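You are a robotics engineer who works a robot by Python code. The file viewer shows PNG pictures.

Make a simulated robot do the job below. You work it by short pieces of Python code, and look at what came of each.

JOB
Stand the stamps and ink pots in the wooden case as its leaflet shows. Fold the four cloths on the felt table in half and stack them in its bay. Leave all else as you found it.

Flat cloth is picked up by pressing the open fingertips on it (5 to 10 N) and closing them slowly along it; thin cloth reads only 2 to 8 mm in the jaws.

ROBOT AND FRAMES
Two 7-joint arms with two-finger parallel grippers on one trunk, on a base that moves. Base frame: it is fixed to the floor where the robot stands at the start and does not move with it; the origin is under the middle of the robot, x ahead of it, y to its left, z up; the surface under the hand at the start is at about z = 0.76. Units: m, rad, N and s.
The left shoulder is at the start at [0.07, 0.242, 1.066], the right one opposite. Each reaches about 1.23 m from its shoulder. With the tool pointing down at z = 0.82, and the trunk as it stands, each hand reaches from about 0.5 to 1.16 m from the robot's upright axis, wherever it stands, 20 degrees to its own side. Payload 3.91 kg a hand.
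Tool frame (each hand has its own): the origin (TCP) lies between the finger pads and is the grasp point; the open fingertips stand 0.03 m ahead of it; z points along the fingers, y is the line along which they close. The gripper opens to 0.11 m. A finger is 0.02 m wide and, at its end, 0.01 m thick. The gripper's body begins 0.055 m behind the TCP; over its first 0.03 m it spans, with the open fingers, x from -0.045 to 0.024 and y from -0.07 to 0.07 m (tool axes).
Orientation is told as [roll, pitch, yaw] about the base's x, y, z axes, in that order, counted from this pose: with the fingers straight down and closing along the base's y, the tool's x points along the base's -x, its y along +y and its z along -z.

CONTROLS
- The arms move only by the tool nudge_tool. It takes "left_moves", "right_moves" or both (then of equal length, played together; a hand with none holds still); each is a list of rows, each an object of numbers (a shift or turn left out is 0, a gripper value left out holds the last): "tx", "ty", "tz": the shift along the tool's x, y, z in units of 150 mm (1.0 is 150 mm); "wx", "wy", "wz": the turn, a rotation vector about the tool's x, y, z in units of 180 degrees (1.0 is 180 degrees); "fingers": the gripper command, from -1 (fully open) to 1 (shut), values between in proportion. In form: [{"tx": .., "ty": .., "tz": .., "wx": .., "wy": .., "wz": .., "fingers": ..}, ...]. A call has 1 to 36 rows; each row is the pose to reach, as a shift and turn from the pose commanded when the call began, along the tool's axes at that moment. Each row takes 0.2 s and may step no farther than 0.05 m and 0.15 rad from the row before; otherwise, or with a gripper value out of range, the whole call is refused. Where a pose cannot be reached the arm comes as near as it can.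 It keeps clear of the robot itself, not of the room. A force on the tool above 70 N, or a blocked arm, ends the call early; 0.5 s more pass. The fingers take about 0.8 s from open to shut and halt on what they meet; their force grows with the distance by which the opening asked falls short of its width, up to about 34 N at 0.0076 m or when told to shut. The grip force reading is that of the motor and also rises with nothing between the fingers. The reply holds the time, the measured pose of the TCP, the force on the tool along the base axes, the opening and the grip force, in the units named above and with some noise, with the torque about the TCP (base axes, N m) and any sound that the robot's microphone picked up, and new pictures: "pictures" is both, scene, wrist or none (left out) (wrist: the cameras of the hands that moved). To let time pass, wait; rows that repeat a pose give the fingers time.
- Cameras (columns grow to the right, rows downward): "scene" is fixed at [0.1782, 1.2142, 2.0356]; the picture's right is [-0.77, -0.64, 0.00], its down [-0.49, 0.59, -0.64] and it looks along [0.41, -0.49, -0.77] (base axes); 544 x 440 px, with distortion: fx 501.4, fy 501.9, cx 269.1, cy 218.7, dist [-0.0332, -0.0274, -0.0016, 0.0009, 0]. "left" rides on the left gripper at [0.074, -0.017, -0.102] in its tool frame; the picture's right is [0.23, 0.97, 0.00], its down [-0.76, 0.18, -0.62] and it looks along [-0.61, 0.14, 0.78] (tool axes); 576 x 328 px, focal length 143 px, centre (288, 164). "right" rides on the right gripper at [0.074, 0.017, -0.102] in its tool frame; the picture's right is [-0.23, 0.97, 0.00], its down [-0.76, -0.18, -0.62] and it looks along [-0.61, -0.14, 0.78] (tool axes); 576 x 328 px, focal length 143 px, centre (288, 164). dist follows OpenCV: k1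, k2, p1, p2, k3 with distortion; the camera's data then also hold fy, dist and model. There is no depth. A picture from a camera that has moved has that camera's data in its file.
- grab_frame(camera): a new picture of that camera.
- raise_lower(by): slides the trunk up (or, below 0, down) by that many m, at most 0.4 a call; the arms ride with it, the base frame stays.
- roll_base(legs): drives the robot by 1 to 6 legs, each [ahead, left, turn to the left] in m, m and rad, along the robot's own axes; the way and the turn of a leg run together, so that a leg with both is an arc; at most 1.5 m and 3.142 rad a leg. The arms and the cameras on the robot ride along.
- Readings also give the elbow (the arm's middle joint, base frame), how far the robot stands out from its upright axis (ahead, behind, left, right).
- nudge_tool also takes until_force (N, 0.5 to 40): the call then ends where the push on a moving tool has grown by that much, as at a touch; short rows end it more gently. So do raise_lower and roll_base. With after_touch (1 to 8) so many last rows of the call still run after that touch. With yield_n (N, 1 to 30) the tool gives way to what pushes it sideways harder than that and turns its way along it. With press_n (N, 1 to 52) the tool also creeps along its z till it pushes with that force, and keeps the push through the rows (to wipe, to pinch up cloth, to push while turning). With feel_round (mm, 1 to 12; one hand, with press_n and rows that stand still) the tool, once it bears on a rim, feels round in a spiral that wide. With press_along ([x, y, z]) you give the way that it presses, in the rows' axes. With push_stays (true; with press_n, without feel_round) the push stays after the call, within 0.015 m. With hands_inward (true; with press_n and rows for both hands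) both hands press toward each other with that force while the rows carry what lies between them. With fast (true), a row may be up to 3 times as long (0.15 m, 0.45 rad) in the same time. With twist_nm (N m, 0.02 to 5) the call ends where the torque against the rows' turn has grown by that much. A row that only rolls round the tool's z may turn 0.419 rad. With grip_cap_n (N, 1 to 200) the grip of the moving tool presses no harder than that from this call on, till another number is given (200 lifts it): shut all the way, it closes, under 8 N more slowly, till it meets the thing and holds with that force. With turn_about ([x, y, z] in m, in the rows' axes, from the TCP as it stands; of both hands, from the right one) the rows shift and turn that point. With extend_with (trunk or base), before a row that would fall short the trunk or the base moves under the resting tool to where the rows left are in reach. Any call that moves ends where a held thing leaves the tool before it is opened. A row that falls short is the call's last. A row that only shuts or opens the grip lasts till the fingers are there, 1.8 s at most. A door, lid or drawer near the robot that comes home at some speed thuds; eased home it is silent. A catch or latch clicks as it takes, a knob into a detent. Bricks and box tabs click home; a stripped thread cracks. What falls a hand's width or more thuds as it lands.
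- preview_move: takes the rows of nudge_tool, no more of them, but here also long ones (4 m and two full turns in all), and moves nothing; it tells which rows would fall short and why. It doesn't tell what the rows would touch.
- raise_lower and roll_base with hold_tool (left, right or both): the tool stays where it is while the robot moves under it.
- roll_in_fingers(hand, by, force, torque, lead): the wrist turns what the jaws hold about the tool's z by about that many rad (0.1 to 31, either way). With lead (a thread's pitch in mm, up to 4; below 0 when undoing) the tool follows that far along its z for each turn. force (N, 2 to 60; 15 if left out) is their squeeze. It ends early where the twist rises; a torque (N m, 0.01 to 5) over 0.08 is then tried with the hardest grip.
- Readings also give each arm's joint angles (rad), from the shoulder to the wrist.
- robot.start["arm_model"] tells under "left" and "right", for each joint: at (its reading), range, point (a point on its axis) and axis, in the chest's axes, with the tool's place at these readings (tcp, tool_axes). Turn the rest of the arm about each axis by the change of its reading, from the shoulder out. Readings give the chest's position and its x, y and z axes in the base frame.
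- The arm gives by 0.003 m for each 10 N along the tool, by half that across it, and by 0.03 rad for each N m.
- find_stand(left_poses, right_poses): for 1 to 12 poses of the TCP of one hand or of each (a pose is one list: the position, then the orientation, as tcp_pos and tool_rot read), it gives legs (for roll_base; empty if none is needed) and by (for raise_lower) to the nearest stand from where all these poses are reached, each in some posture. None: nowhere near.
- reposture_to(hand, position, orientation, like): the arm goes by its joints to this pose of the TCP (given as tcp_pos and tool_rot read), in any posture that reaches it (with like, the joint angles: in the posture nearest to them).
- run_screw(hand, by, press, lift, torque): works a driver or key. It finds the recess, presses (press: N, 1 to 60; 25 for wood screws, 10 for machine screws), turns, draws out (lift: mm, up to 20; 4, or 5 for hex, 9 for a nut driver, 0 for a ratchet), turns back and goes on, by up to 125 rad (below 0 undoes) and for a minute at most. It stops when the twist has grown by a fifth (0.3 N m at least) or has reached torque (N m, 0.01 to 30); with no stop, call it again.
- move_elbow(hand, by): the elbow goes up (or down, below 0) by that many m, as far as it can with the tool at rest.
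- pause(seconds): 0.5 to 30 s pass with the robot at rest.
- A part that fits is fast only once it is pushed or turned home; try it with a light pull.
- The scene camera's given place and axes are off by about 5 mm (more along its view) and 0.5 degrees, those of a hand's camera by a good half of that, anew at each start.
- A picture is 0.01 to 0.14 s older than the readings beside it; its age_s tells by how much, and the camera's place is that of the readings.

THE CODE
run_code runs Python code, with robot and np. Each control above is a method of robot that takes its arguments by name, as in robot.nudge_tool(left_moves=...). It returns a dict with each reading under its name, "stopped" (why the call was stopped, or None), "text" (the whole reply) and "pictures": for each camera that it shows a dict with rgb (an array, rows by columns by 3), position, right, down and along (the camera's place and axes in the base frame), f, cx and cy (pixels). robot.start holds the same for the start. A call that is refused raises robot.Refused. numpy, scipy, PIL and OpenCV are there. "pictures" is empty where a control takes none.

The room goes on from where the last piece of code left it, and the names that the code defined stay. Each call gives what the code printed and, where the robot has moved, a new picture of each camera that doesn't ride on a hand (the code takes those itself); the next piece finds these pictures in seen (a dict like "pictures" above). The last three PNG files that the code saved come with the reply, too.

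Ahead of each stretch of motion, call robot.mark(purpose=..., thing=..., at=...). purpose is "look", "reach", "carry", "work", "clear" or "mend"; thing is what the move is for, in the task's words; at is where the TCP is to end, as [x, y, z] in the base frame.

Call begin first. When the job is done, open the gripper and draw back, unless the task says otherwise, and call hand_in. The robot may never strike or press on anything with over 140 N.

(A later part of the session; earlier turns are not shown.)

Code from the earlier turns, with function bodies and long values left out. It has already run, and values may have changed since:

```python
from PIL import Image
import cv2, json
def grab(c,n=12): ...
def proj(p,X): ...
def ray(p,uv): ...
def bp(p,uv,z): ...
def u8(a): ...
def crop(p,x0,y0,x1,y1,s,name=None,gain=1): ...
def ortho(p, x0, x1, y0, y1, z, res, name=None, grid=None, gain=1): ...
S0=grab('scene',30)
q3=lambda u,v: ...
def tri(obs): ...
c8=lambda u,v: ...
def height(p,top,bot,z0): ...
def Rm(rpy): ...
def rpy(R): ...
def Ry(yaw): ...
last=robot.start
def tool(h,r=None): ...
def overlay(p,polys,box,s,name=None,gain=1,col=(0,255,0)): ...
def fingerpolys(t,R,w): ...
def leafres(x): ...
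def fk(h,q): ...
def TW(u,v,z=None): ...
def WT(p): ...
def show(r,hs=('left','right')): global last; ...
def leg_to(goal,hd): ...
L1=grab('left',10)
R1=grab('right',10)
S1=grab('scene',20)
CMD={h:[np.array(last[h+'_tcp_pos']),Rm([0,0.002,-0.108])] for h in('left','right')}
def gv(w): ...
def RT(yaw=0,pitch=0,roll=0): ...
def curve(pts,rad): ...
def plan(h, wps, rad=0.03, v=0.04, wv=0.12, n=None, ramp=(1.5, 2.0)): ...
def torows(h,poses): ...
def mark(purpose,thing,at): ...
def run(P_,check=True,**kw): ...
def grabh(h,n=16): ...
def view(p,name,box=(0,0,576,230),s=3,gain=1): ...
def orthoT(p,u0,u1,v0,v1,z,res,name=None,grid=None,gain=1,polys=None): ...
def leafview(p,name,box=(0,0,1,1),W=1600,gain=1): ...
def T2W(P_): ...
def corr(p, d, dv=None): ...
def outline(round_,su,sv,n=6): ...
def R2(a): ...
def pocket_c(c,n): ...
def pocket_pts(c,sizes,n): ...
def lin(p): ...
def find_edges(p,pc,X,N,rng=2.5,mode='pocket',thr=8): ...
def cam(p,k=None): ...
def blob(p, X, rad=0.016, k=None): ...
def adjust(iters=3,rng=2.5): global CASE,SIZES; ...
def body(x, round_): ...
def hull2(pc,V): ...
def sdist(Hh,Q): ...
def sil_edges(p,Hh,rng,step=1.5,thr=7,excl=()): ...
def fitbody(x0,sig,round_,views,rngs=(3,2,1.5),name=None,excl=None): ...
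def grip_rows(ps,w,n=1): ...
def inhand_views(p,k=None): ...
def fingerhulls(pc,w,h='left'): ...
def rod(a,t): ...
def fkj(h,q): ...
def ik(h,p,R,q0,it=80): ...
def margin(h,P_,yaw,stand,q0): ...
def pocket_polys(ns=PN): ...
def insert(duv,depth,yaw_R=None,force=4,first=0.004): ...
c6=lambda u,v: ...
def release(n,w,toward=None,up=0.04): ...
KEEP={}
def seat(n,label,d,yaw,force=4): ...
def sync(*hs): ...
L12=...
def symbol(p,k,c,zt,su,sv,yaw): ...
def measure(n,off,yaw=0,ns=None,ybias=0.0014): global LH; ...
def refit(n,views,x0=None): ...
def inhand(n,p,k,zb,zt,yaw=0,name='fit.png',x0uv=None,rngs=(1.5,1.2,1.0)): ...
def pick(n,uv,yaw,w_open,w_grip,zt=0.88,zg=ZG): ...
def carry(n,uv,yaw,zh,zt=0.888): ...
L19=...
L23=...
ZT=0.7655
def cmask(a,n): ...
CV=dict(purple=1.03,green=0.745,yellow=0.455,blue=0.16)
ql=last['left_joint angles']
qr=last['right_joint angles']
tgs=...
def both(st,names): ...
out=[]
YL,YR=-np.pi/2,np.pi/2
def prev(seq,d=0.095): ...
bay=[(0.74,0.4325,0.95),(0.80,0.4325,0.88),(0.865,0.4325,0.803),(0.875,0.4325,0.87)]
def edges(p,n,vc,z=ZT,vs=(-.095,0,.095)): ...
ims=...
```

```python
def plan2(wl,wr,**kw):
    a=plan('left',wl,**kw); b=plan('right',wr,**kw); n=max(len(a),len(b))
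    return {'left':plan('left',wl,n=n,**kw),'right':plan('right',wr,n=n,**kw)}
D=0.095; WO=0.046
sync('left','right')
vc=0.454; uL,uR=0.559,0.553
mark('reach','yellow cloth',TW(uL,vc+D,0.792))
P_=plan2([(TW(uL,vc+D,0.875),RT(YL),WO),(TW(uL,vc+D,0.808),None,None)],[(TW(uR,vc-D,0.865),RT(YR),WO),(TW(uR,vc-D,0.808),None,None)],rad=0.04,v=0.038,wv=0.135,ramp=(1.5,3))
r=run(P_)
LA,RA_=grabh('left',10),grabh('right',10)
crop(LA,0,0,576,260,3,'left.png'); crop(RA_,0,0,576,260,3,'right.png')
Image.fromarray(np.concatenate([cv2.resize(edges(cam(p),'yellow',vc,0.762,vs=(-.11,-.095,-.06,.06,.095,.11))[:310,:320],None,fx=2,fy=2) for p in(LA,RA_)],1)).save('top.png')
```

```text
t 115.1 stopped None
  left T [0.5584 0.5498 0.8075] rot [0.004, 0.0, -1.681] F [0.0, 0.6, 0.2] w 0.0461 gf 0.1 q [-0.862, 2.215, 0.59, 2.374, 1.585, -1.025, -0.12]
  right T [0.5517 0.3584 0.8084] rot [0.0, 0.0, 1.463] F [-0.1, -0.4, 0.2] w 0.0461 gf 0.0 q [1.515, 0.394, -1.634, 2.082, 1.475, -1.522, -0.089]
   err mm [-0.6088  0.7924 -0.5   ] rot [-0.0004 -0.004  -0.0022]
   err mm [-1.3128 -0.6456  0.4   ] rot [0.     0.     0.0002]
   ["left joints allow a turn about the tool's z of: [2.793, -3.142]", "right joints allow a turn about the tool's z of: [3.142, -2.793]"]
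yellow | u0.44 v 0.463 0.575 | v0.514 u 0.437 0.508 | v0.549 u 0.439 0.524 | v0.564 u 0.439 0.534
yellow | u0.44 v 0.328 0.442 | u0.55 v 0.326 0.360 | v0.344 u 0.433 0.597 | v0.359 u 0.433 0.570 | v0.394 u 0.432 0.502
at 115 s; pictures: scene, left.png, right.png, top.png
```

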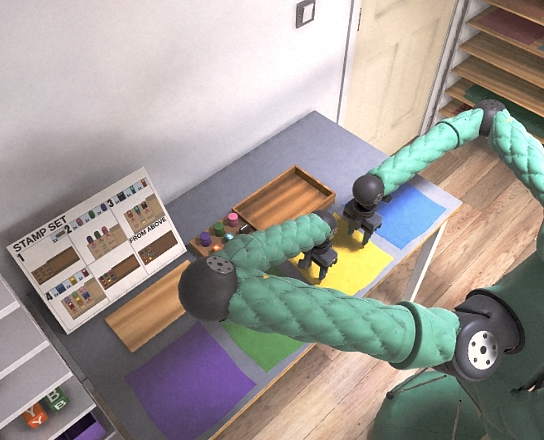

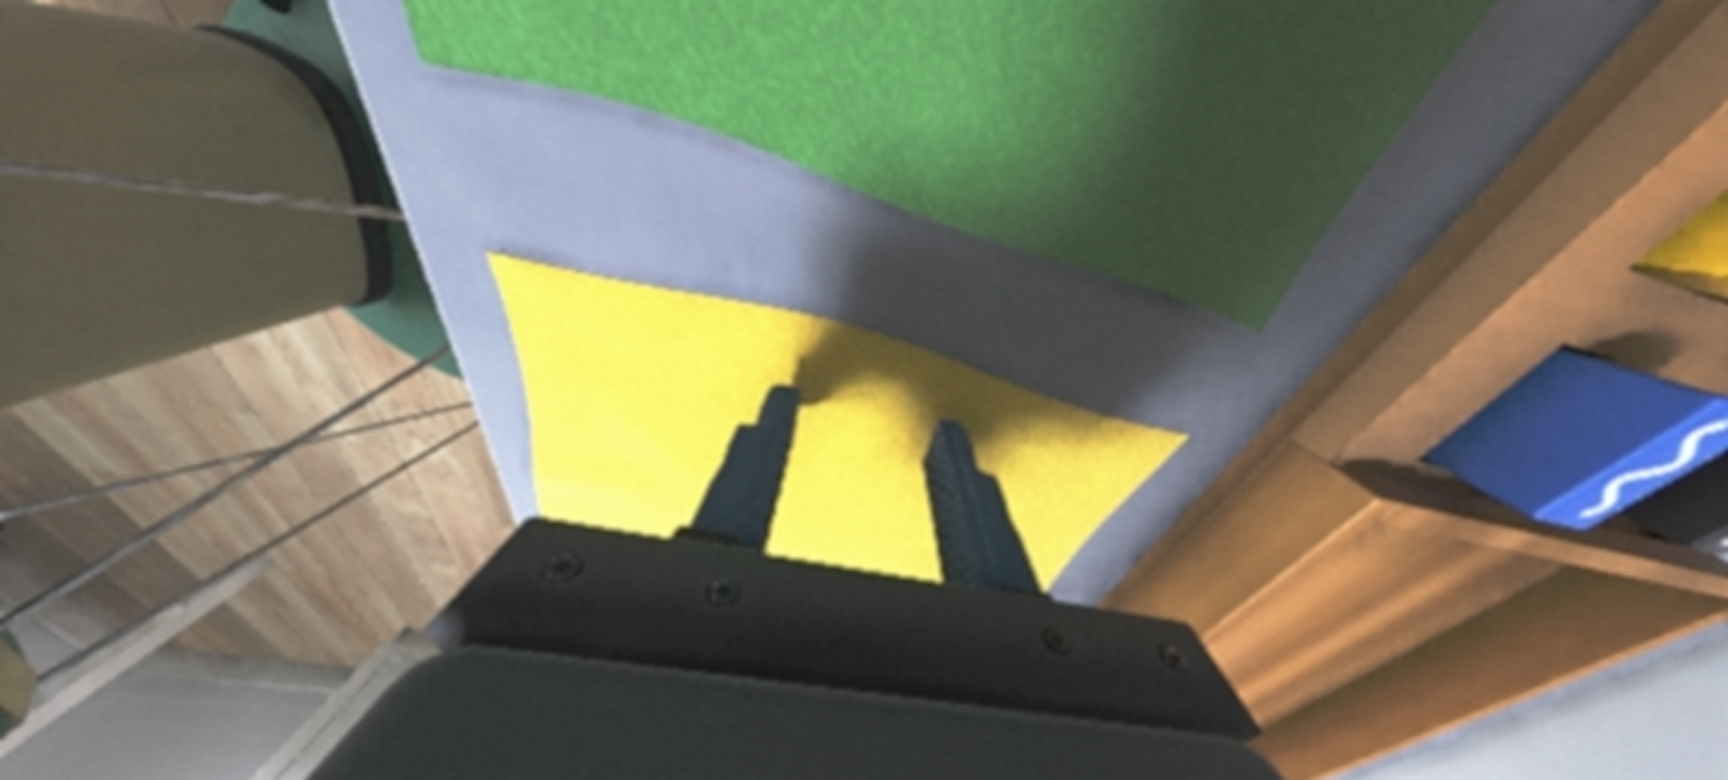

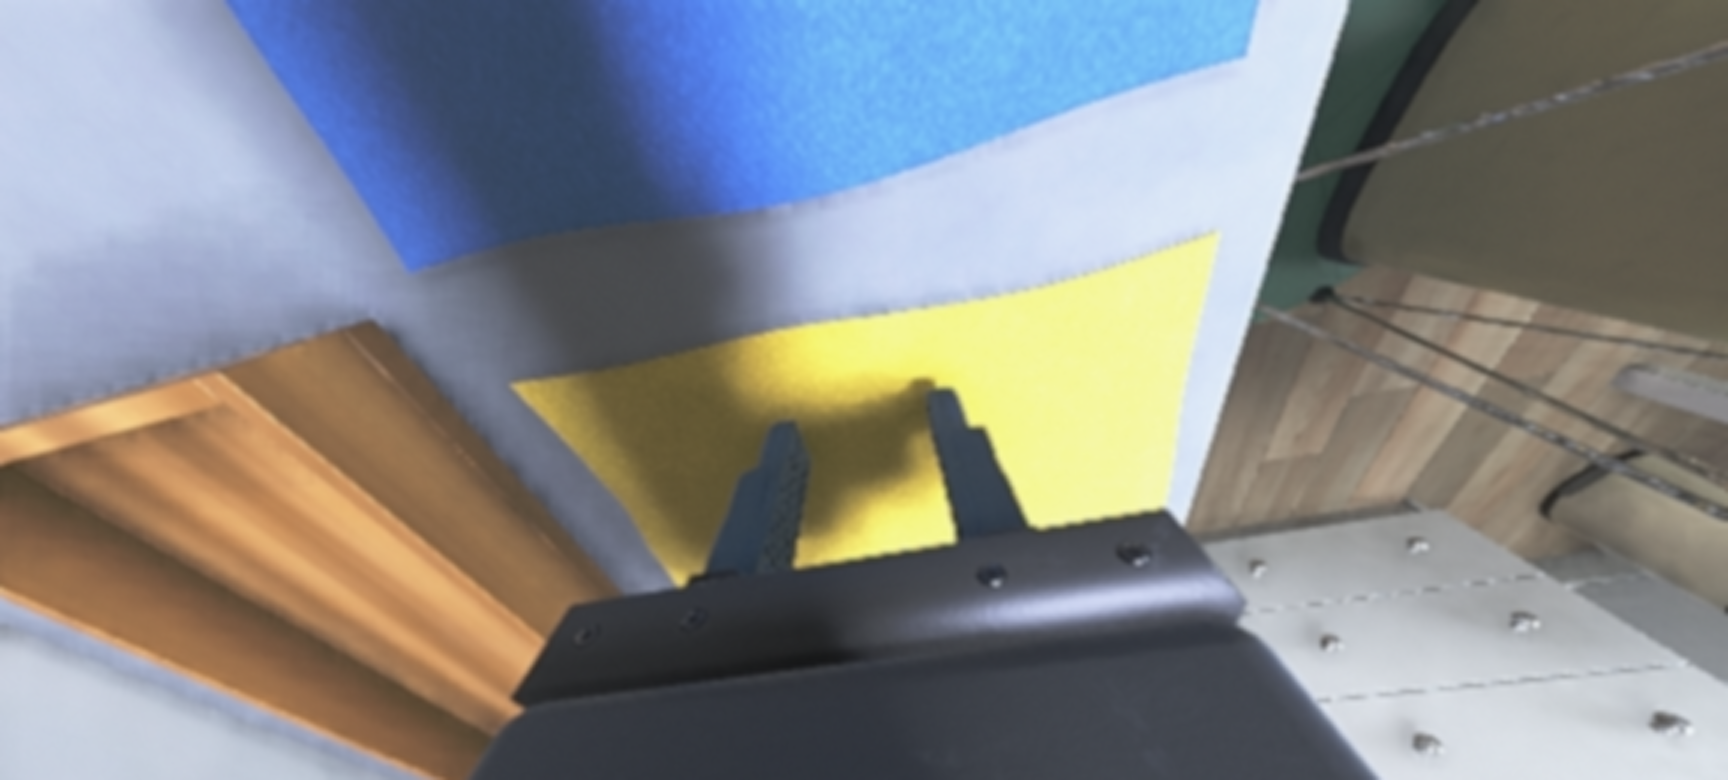

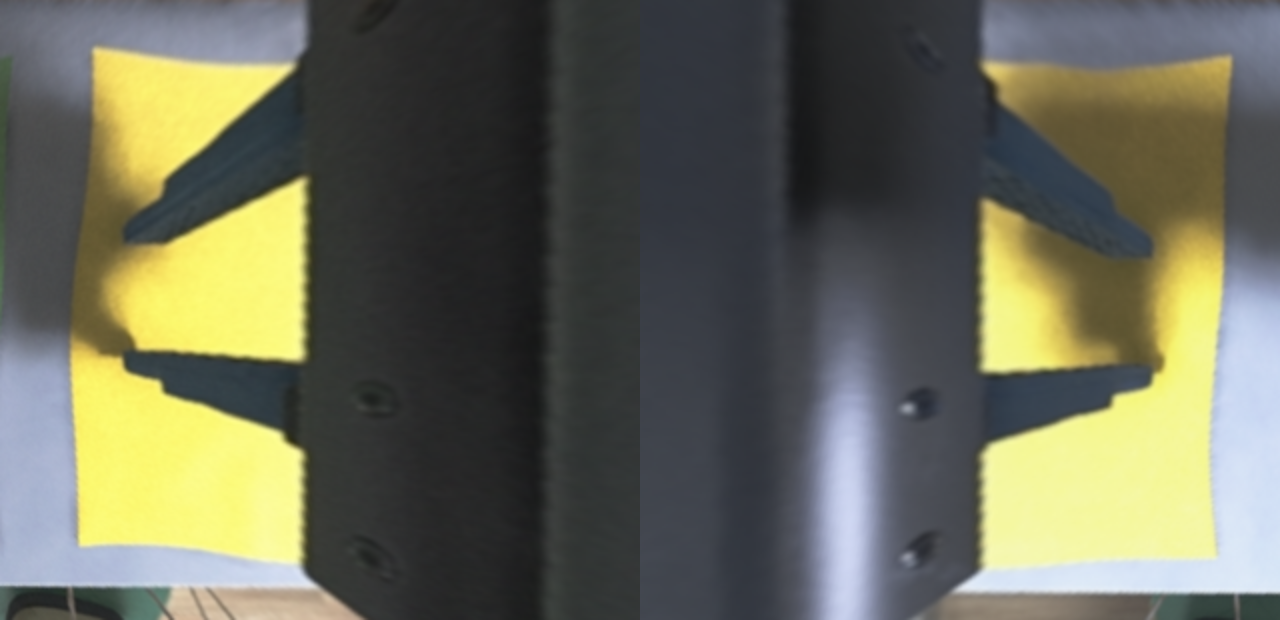

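```python
sync('left','right')
mark('work','yellow cloth',TW(uL,vc+D,0.791))
P_={}
for h,du,y in(('left',0.001,YL),('right',0.0025,YR)):
    p=CMD[h][0]+TW(du,0,0)
    P_[h]=[(p-[0,0,z],RT(y),None) for z in(0.004,0.008,0.008,0.008,0.008)]
r=run(P_,press_n=7)
print(r['text'])
```

```text
t 116.3 stopped None
  left T [0.5595 0.5496 0.7915] rot [0.004, 0.002, -1.681] F [0.1, 1.9, 7.8] w 0.0461 gf 0.6 q [-0.89, 2.227, 0.579, 2.365, 1.555, -1.002, -0.106]
  right T [0.5542 0.3576 0.7912] rot [0.0, 0.002, 1.463] F [0.7, -1.8, 5.3] w 0.0461 gf 0.0 q [1.494, 0.393, -1.649, 2.07, 1.449, -1.511, -0.096]
   ["left joints allow a turn about the tool's z of: [2.793, -3.142]", "right joints allow a turn about the tool's z of: [3.142, -2.793]"]
t: 116.3
left_tcp_pos: [0.6155, 0.4861, 0.7915]
left_tool_rot: [0.004, 0.002, -1.681]
left_force: [0.1, 1.9, 7.8]
left_mean force: [0.36, -0.08, 1.79]
left_moment: [0.07, 0.22, -0.01]
left_width: 0.0461
left_finger_force: 0.6
left_joint angles: [-0.89, 2.227, 0.579, 2.365, 1.555, -1.002, -0.106]
left_elbow: [0.5669, 0.907, 1.256]
right_tcp_pos: [0.5895, 0.2958, 0.7912]
right_tool_rot: [0.0, 0.002, 1.463]
right_force: [0.7, -1.8, 5.3]
right_mean force: [-0.03, -0.25, 0.6]
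right_moment: [-0.05, 0.04, 0.02]
right_width: 0.0461
right_finger_force: 0.0
right_joint angles: [1.494, 0.393, -1.649, 2.07, 1.449, -1.511, -0.096]
right_elbow: [0.443, -0.183, 1.021]
left joints allow a turn about the tool's z of: [2.793, -3.142]
right joints allow a turn about the tool's z of: [3.142, -2.793]
trunk travel left (down, up): [-0.511, 0.429]
robot x, y, heading: [0.0183, 0.3947, -0.321]
stands out: [0.67, 0.27, 0.76, 0.49]
chest position: [0.0297, 0.3927, 1.0622]
chest axes: [[0.9497, -0.3129, -0.0084], [0.3129, 0.9498, -0.0022], [0.0087, -0.0006, 1.0]]
at 116 s; pictures: scene
```

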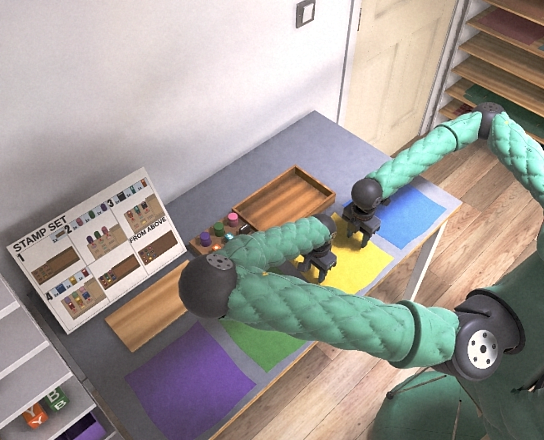

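```python
mark('work','yellow cloth',TW(uL,vc+D,0.791))
ws=[WO]+list(np.linspace(WO,0,10)[1:])+[0,0]
r=run({h:[(CMD[h][0],CMD[h][1],w) for w in ws] for h in('left','right')},check=False,press_n=7)
LB,RB=grabh('left',8),grabh('right',8)
crop(LB,100,40,476,230,4,'left.png'); crop(RB,100,40,476,230,4,'right.png');
```

```text
t 125.3 stopped None
  left T [0.5591 0.5495 0.7916] rot [0.005, 0.003, -1.679] F [0.4, -0.8, 7.2] w 0.0079 gf 12.1 q [-0.888, 2.231, 0.576, 2.365, 1.553, -1.002, -0.103]
  right T [0.5543 0.3581 0.7913] rot [-0.007, 0.0, 1.459] F [2.4, 0.4, 6.5] w 0.0079 gf 13.4 q [1.494, 0.393, -1.649, 2.073, 1.442, -1.51, -0.091]
   ["left joints allow a turn about the tool's z of: [2.793, -3.142]", "right joints allow a turn about the tool's z of: [3.142, -2.793]"]
at 125 s; pictures: scene, left.png, right.png
```

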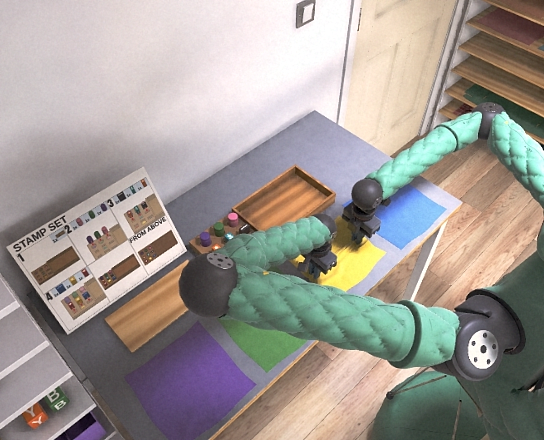

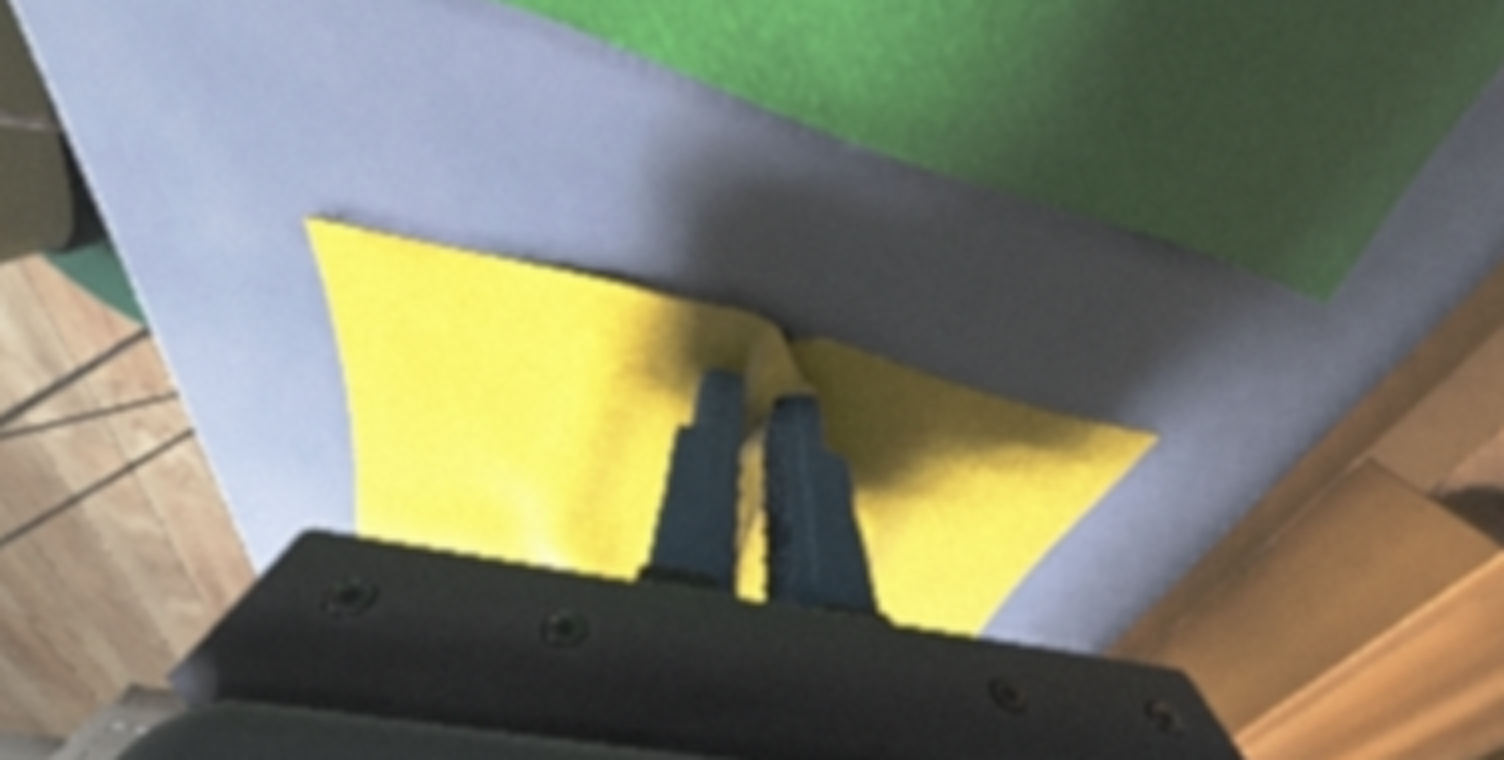

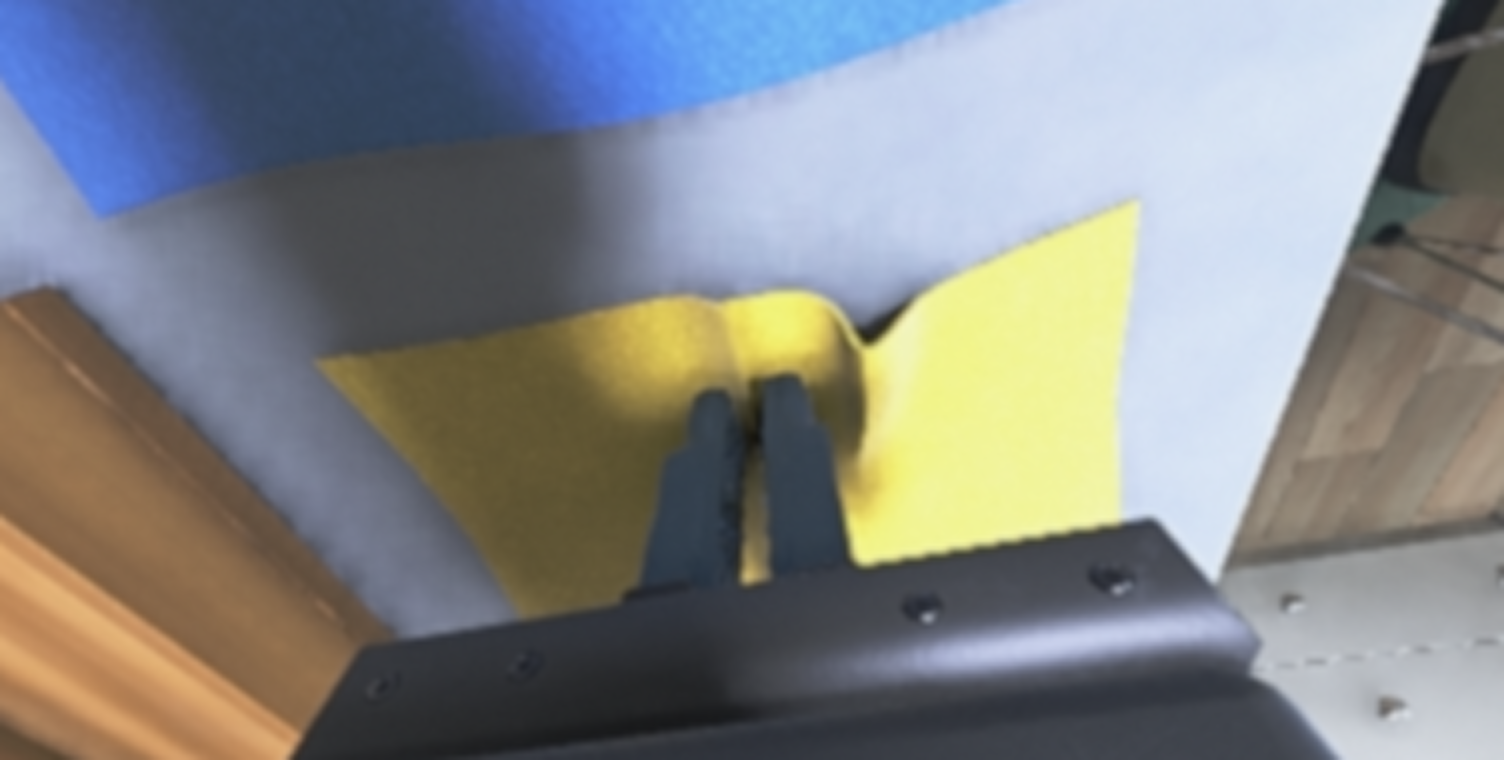

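```python
c4=lambda u,v:((u+.5)/4-.5+100,(v+.5)/4-.5+40)
print('L near',WT(bp(cam(LB),c4(305,215),0.762)),'far',WT(bp(cam(LB),c4(1160,435),0.762)))
print('R near',WT(bp(cam(RB),c4(1140,198),0.762)),'far',WT(bp(cam(RB),c4(314,360),0.762)))
Image.fromarray(np.concatenate([orthoT(cam(p),0.40,0.71,0.29,0.62,0.762,0.0004,grid=0.02) for p in(LB,RB)],1)).save('top.png')
S3=grab('scene',10); crop(S3,260,190,420,320,8,'crop.png');
```

```text
L near [0.4589 0.5748 0.762 ] far [0.6687 0.5683 0.762 ]
R near [0.4615 0.3268 0.762 ] far [0.6626 0.3182 0.762 ]
at 125 s; pictures: top.png, crop.png
```

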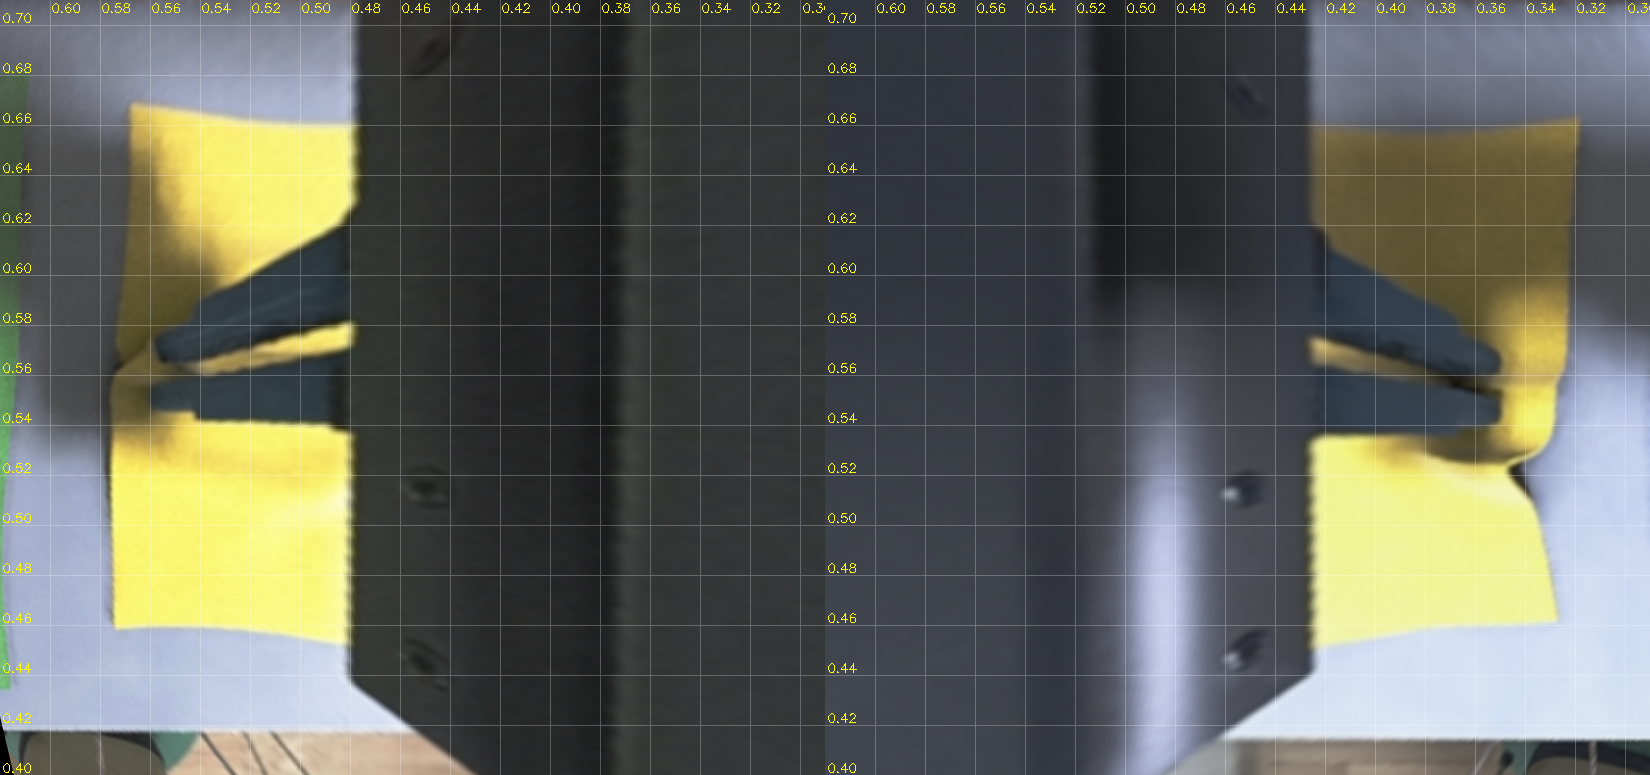

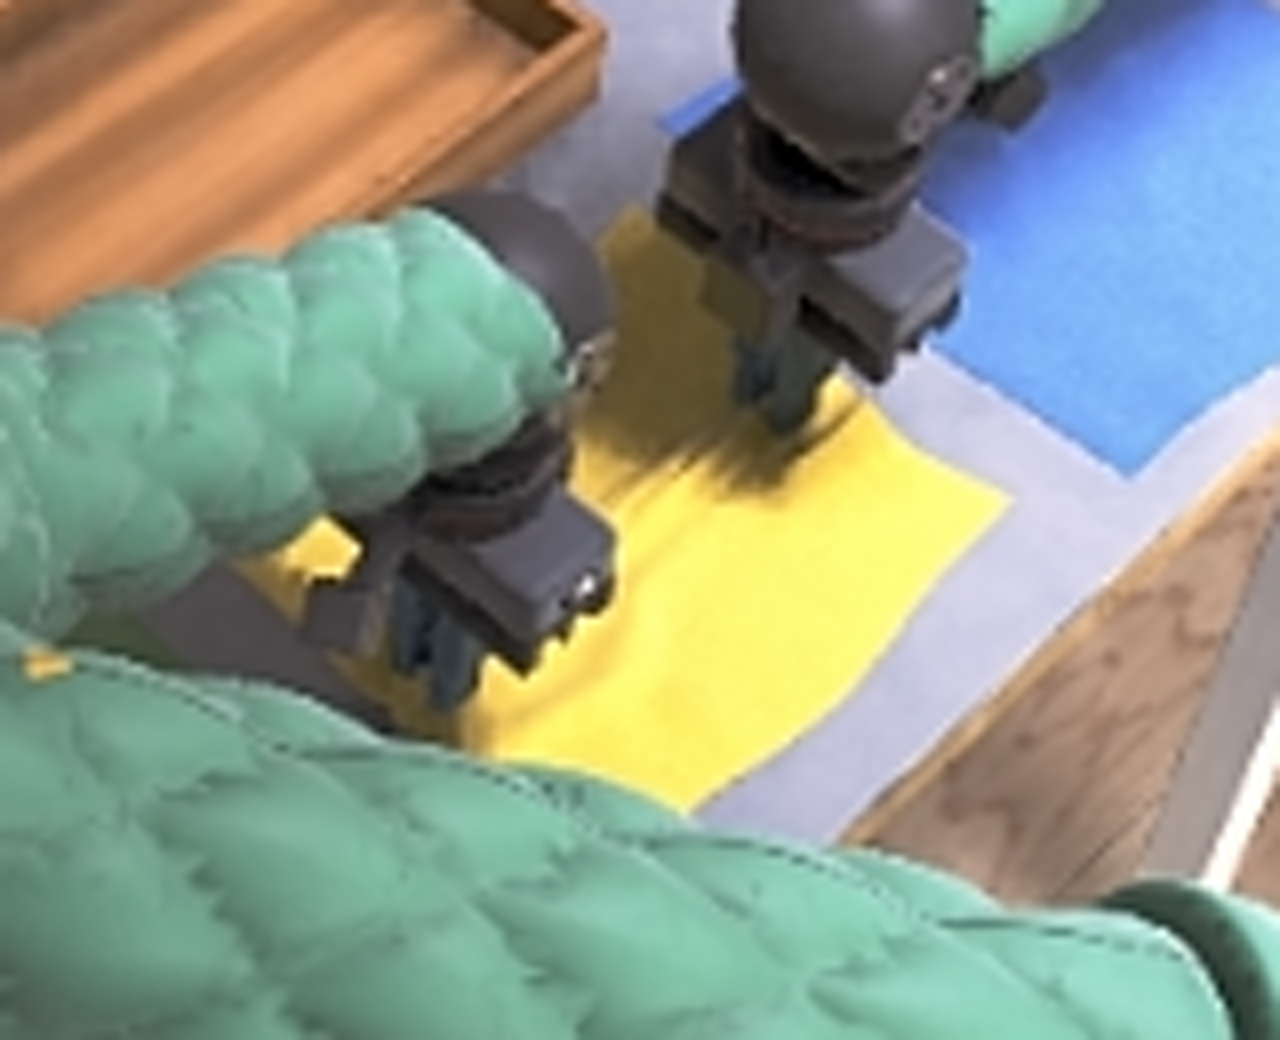

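```python
sync('left','right')
pl,pr=WT(CMD['left'][0]),WT(CMD['right'][0])
VB=0.4325
mark('work','yellow cloth',TW(0.62,VB+0.096,0.965))
P_=plan2([(TW(pl[0],pl[1],0.965),RT(YL),None),(TW(0.63,VB+0.097,0.97),None,None)],[(TW(pr[0],pr[1],0.965),RT(YR),None),(TW(0.63,VB-0.095,0.97),None,None)],rad=0.04,v=0.022,ramp=(3,3))
r=run(P_)
LC,RC=grabh('left',8),grabh('right',8)
crop(LC,100,0,476,230,4,'left.png'); crop(RC,100,0,476,230,4,'right.png');
S3=grab('scene',10); crop(S3,240,140,420,320,7,'crop.png');
```

```text
t 128.6 stopped None
  left T [0.6304 0.5295 0.968 ] rot [0.003, 0.003, -1.679] F [-0.1, -0.1, -0.2] w 0.0025 gf 33.9 q [-0.684, 2.248, 0.723, 2.203, 1.937, -1.215, -0.346]
  right T [0.6301 0.3379 0.967 ] rot [0.002, 0.0, 1.464] F [-0.2, 0.0, 0.0] w 0.0022 gf 34.5 q [1.663, 0.393, -1.484, 1.913, 1.686, -1.656, -0.255]
   err mm [ 0.3942  0.0355 -2.    ] rot [ 0.0027 -0.0033 -0.0002]
   err mm [ 0.15    0.3926 -3.    ] rot [0.0002 0.002  0.0012]
   ["left joints allow a turn about the tool's z of: [2.618, -3.491]", "right joints allow a turn about the tool's z of: [3.316, -2.618]"]
at 130 s; pictures: scene, left.png, right.png, crop.png
```

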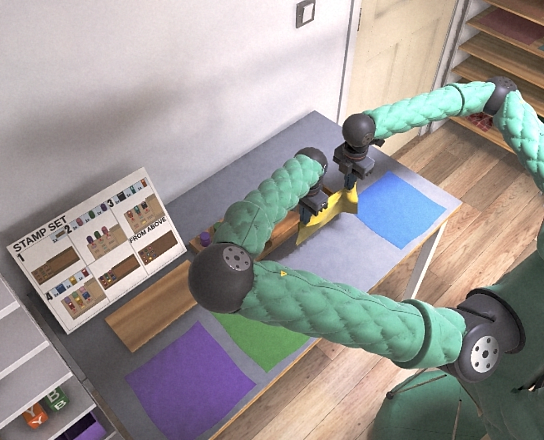

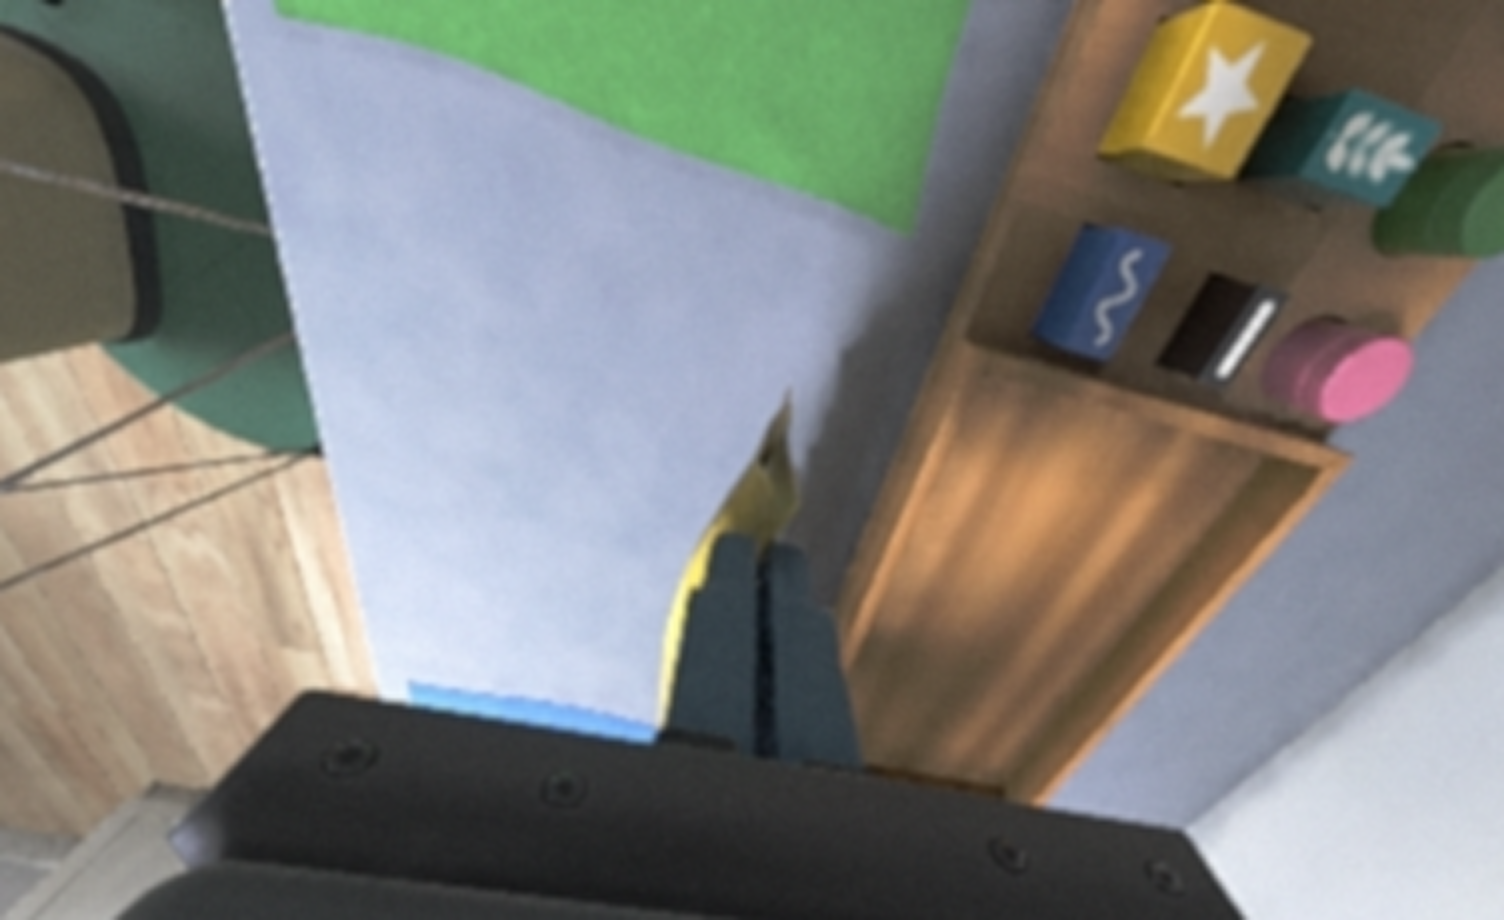

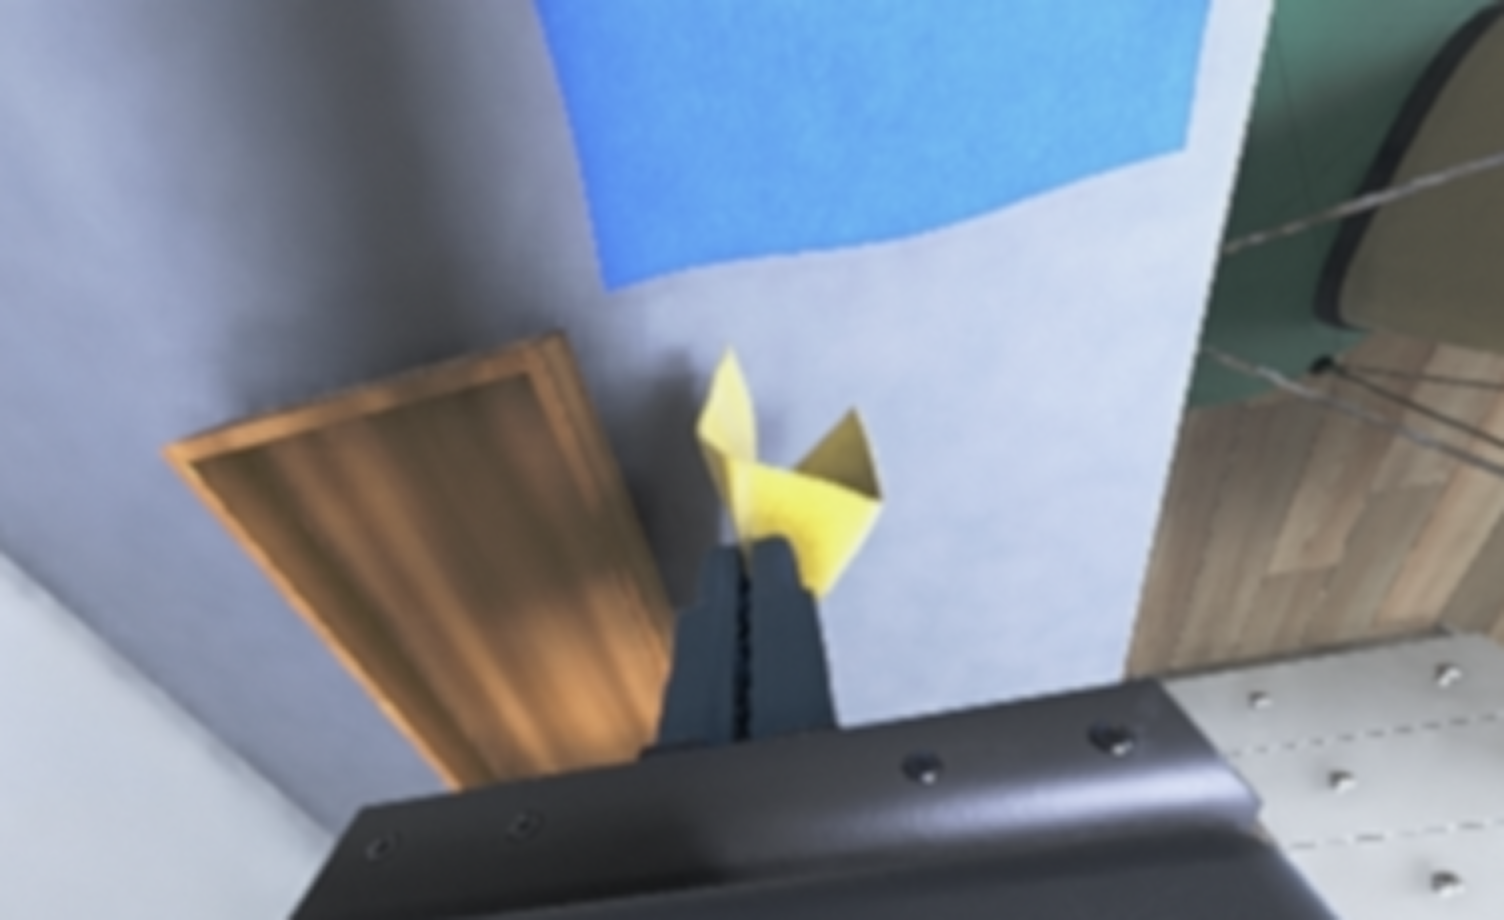

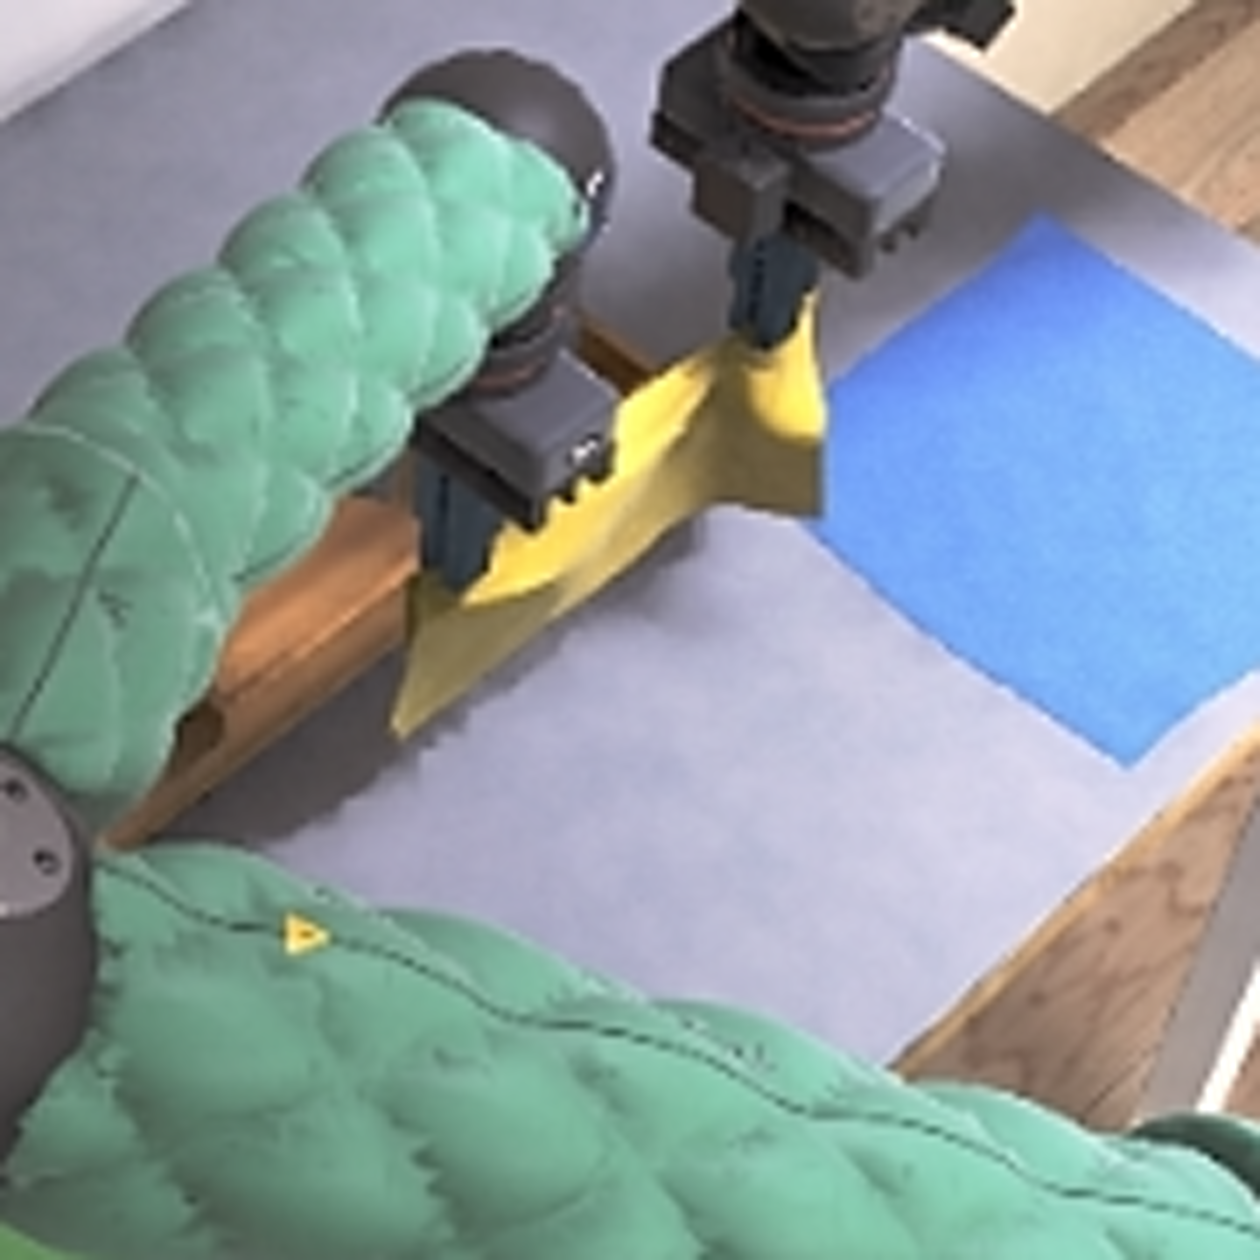

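```python
c4=lambda u,v:((u+.5)/4-.5+100,(v+.5)/4-.5); c7=lambda u,v:((u+.5)/7-.5+240,(v+.5)/7-.5+140)
for n,o in dict(left=[(cam(LC),c4(788,388)),(cam(S3),c7(398,742))],rnear=[(cam(RC),c4(855,405)),(cam(S3),c7(822,517))],rkink=[(cam(RC),c4(883,497)),(cam(S3),c7(827,435))]).items():
    X,e=tri(o); print(n,WT(X),e)
for z in(0.81,0.82,0.83): print('rfar',WT(bp(cam(RC),c4(729,345),z)))
```

```text
left [0.6393 0.5507 0.8298] [array([-0.9352,  0.7049]), array([-0.5826,  0.0467])]
rnear [0.5884 0.3307 0.8404] [array([-0.088 ,  0.0766]), array([0.0527, 0.0141])]
rkink [0.5889 0.3411 0.9032] [array([ 0.5411, -0.4099]), array([-0.258 , -0.0819])]
rfar [0.6329 0.3043 0.81  ]
rfar [0.6322 0.3027 0.82  ]
rfar [0.6314 0.3011 0.83  ]
at 130 s; pictures: none, as the robot has not moved
```

```python
def laypath(vl,vr,zend,uend=0.856):
    pts=[(0.735,zend+0.112),(0.83,zend+0.018),(uend,zend)]
    return plan2([(TW(u,vl,z),RT(YL),None) for u,z in pts],[(TW(u,vr,z),RT(YR),None) for u,z in pts],rad=0.03,v=0.019,ramp=(2,3))
sync('left','right')
mark('carry','yellow cloth',TW(0.856,0.532,0.809))
r=run(laypath(0.436+0.096,0.436-0.096,0.809))
LD,RD_=grabh('left',8),grabh('right',8)
crop(LD,100,20,476,230,4,'left.png'); crop(RD_,100,20,476,230,4,'right.png');
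S3=grab('scene',10); crop(S3,210,130,370,280,8,'crop.png');
```

```text
t 133.6 stopped None
  left T [0.8555 0.5309 0.8092] rot [0.002, 0.002, -1.679] F [-0.6, 0.0, 1.4] w 0.0025 gf 33.8 q [-1.079, 2.436, 0.723, 1.669, 1.925, -1.052, -0.648]
  right T [0.8566 0.3404 0.8109] rot [0.003, 0.002, 1.464] F [-1.6, -0.3, 6.5] w 0.0025 gf 34.1 q [1.513, 0.178, -1.587, 1.293, 1.517, -1.527, -0.667]
   err mm [-0.542  -1.0968  0.2   ] rot [ 0.0018 -0.0022 -0.0002]
   err mm [0.5973 0.4161 1.9   ] rot [-0.0017  0.0032  0.0012]
   ["left joints allow a turn about the tool's z of: [2.269, -3.665]", "right joints allow a turn about the tool's z of: [3.665, -2.269]"]
at 134 s; pictures: scene, left.png, right.png, crop.png
```

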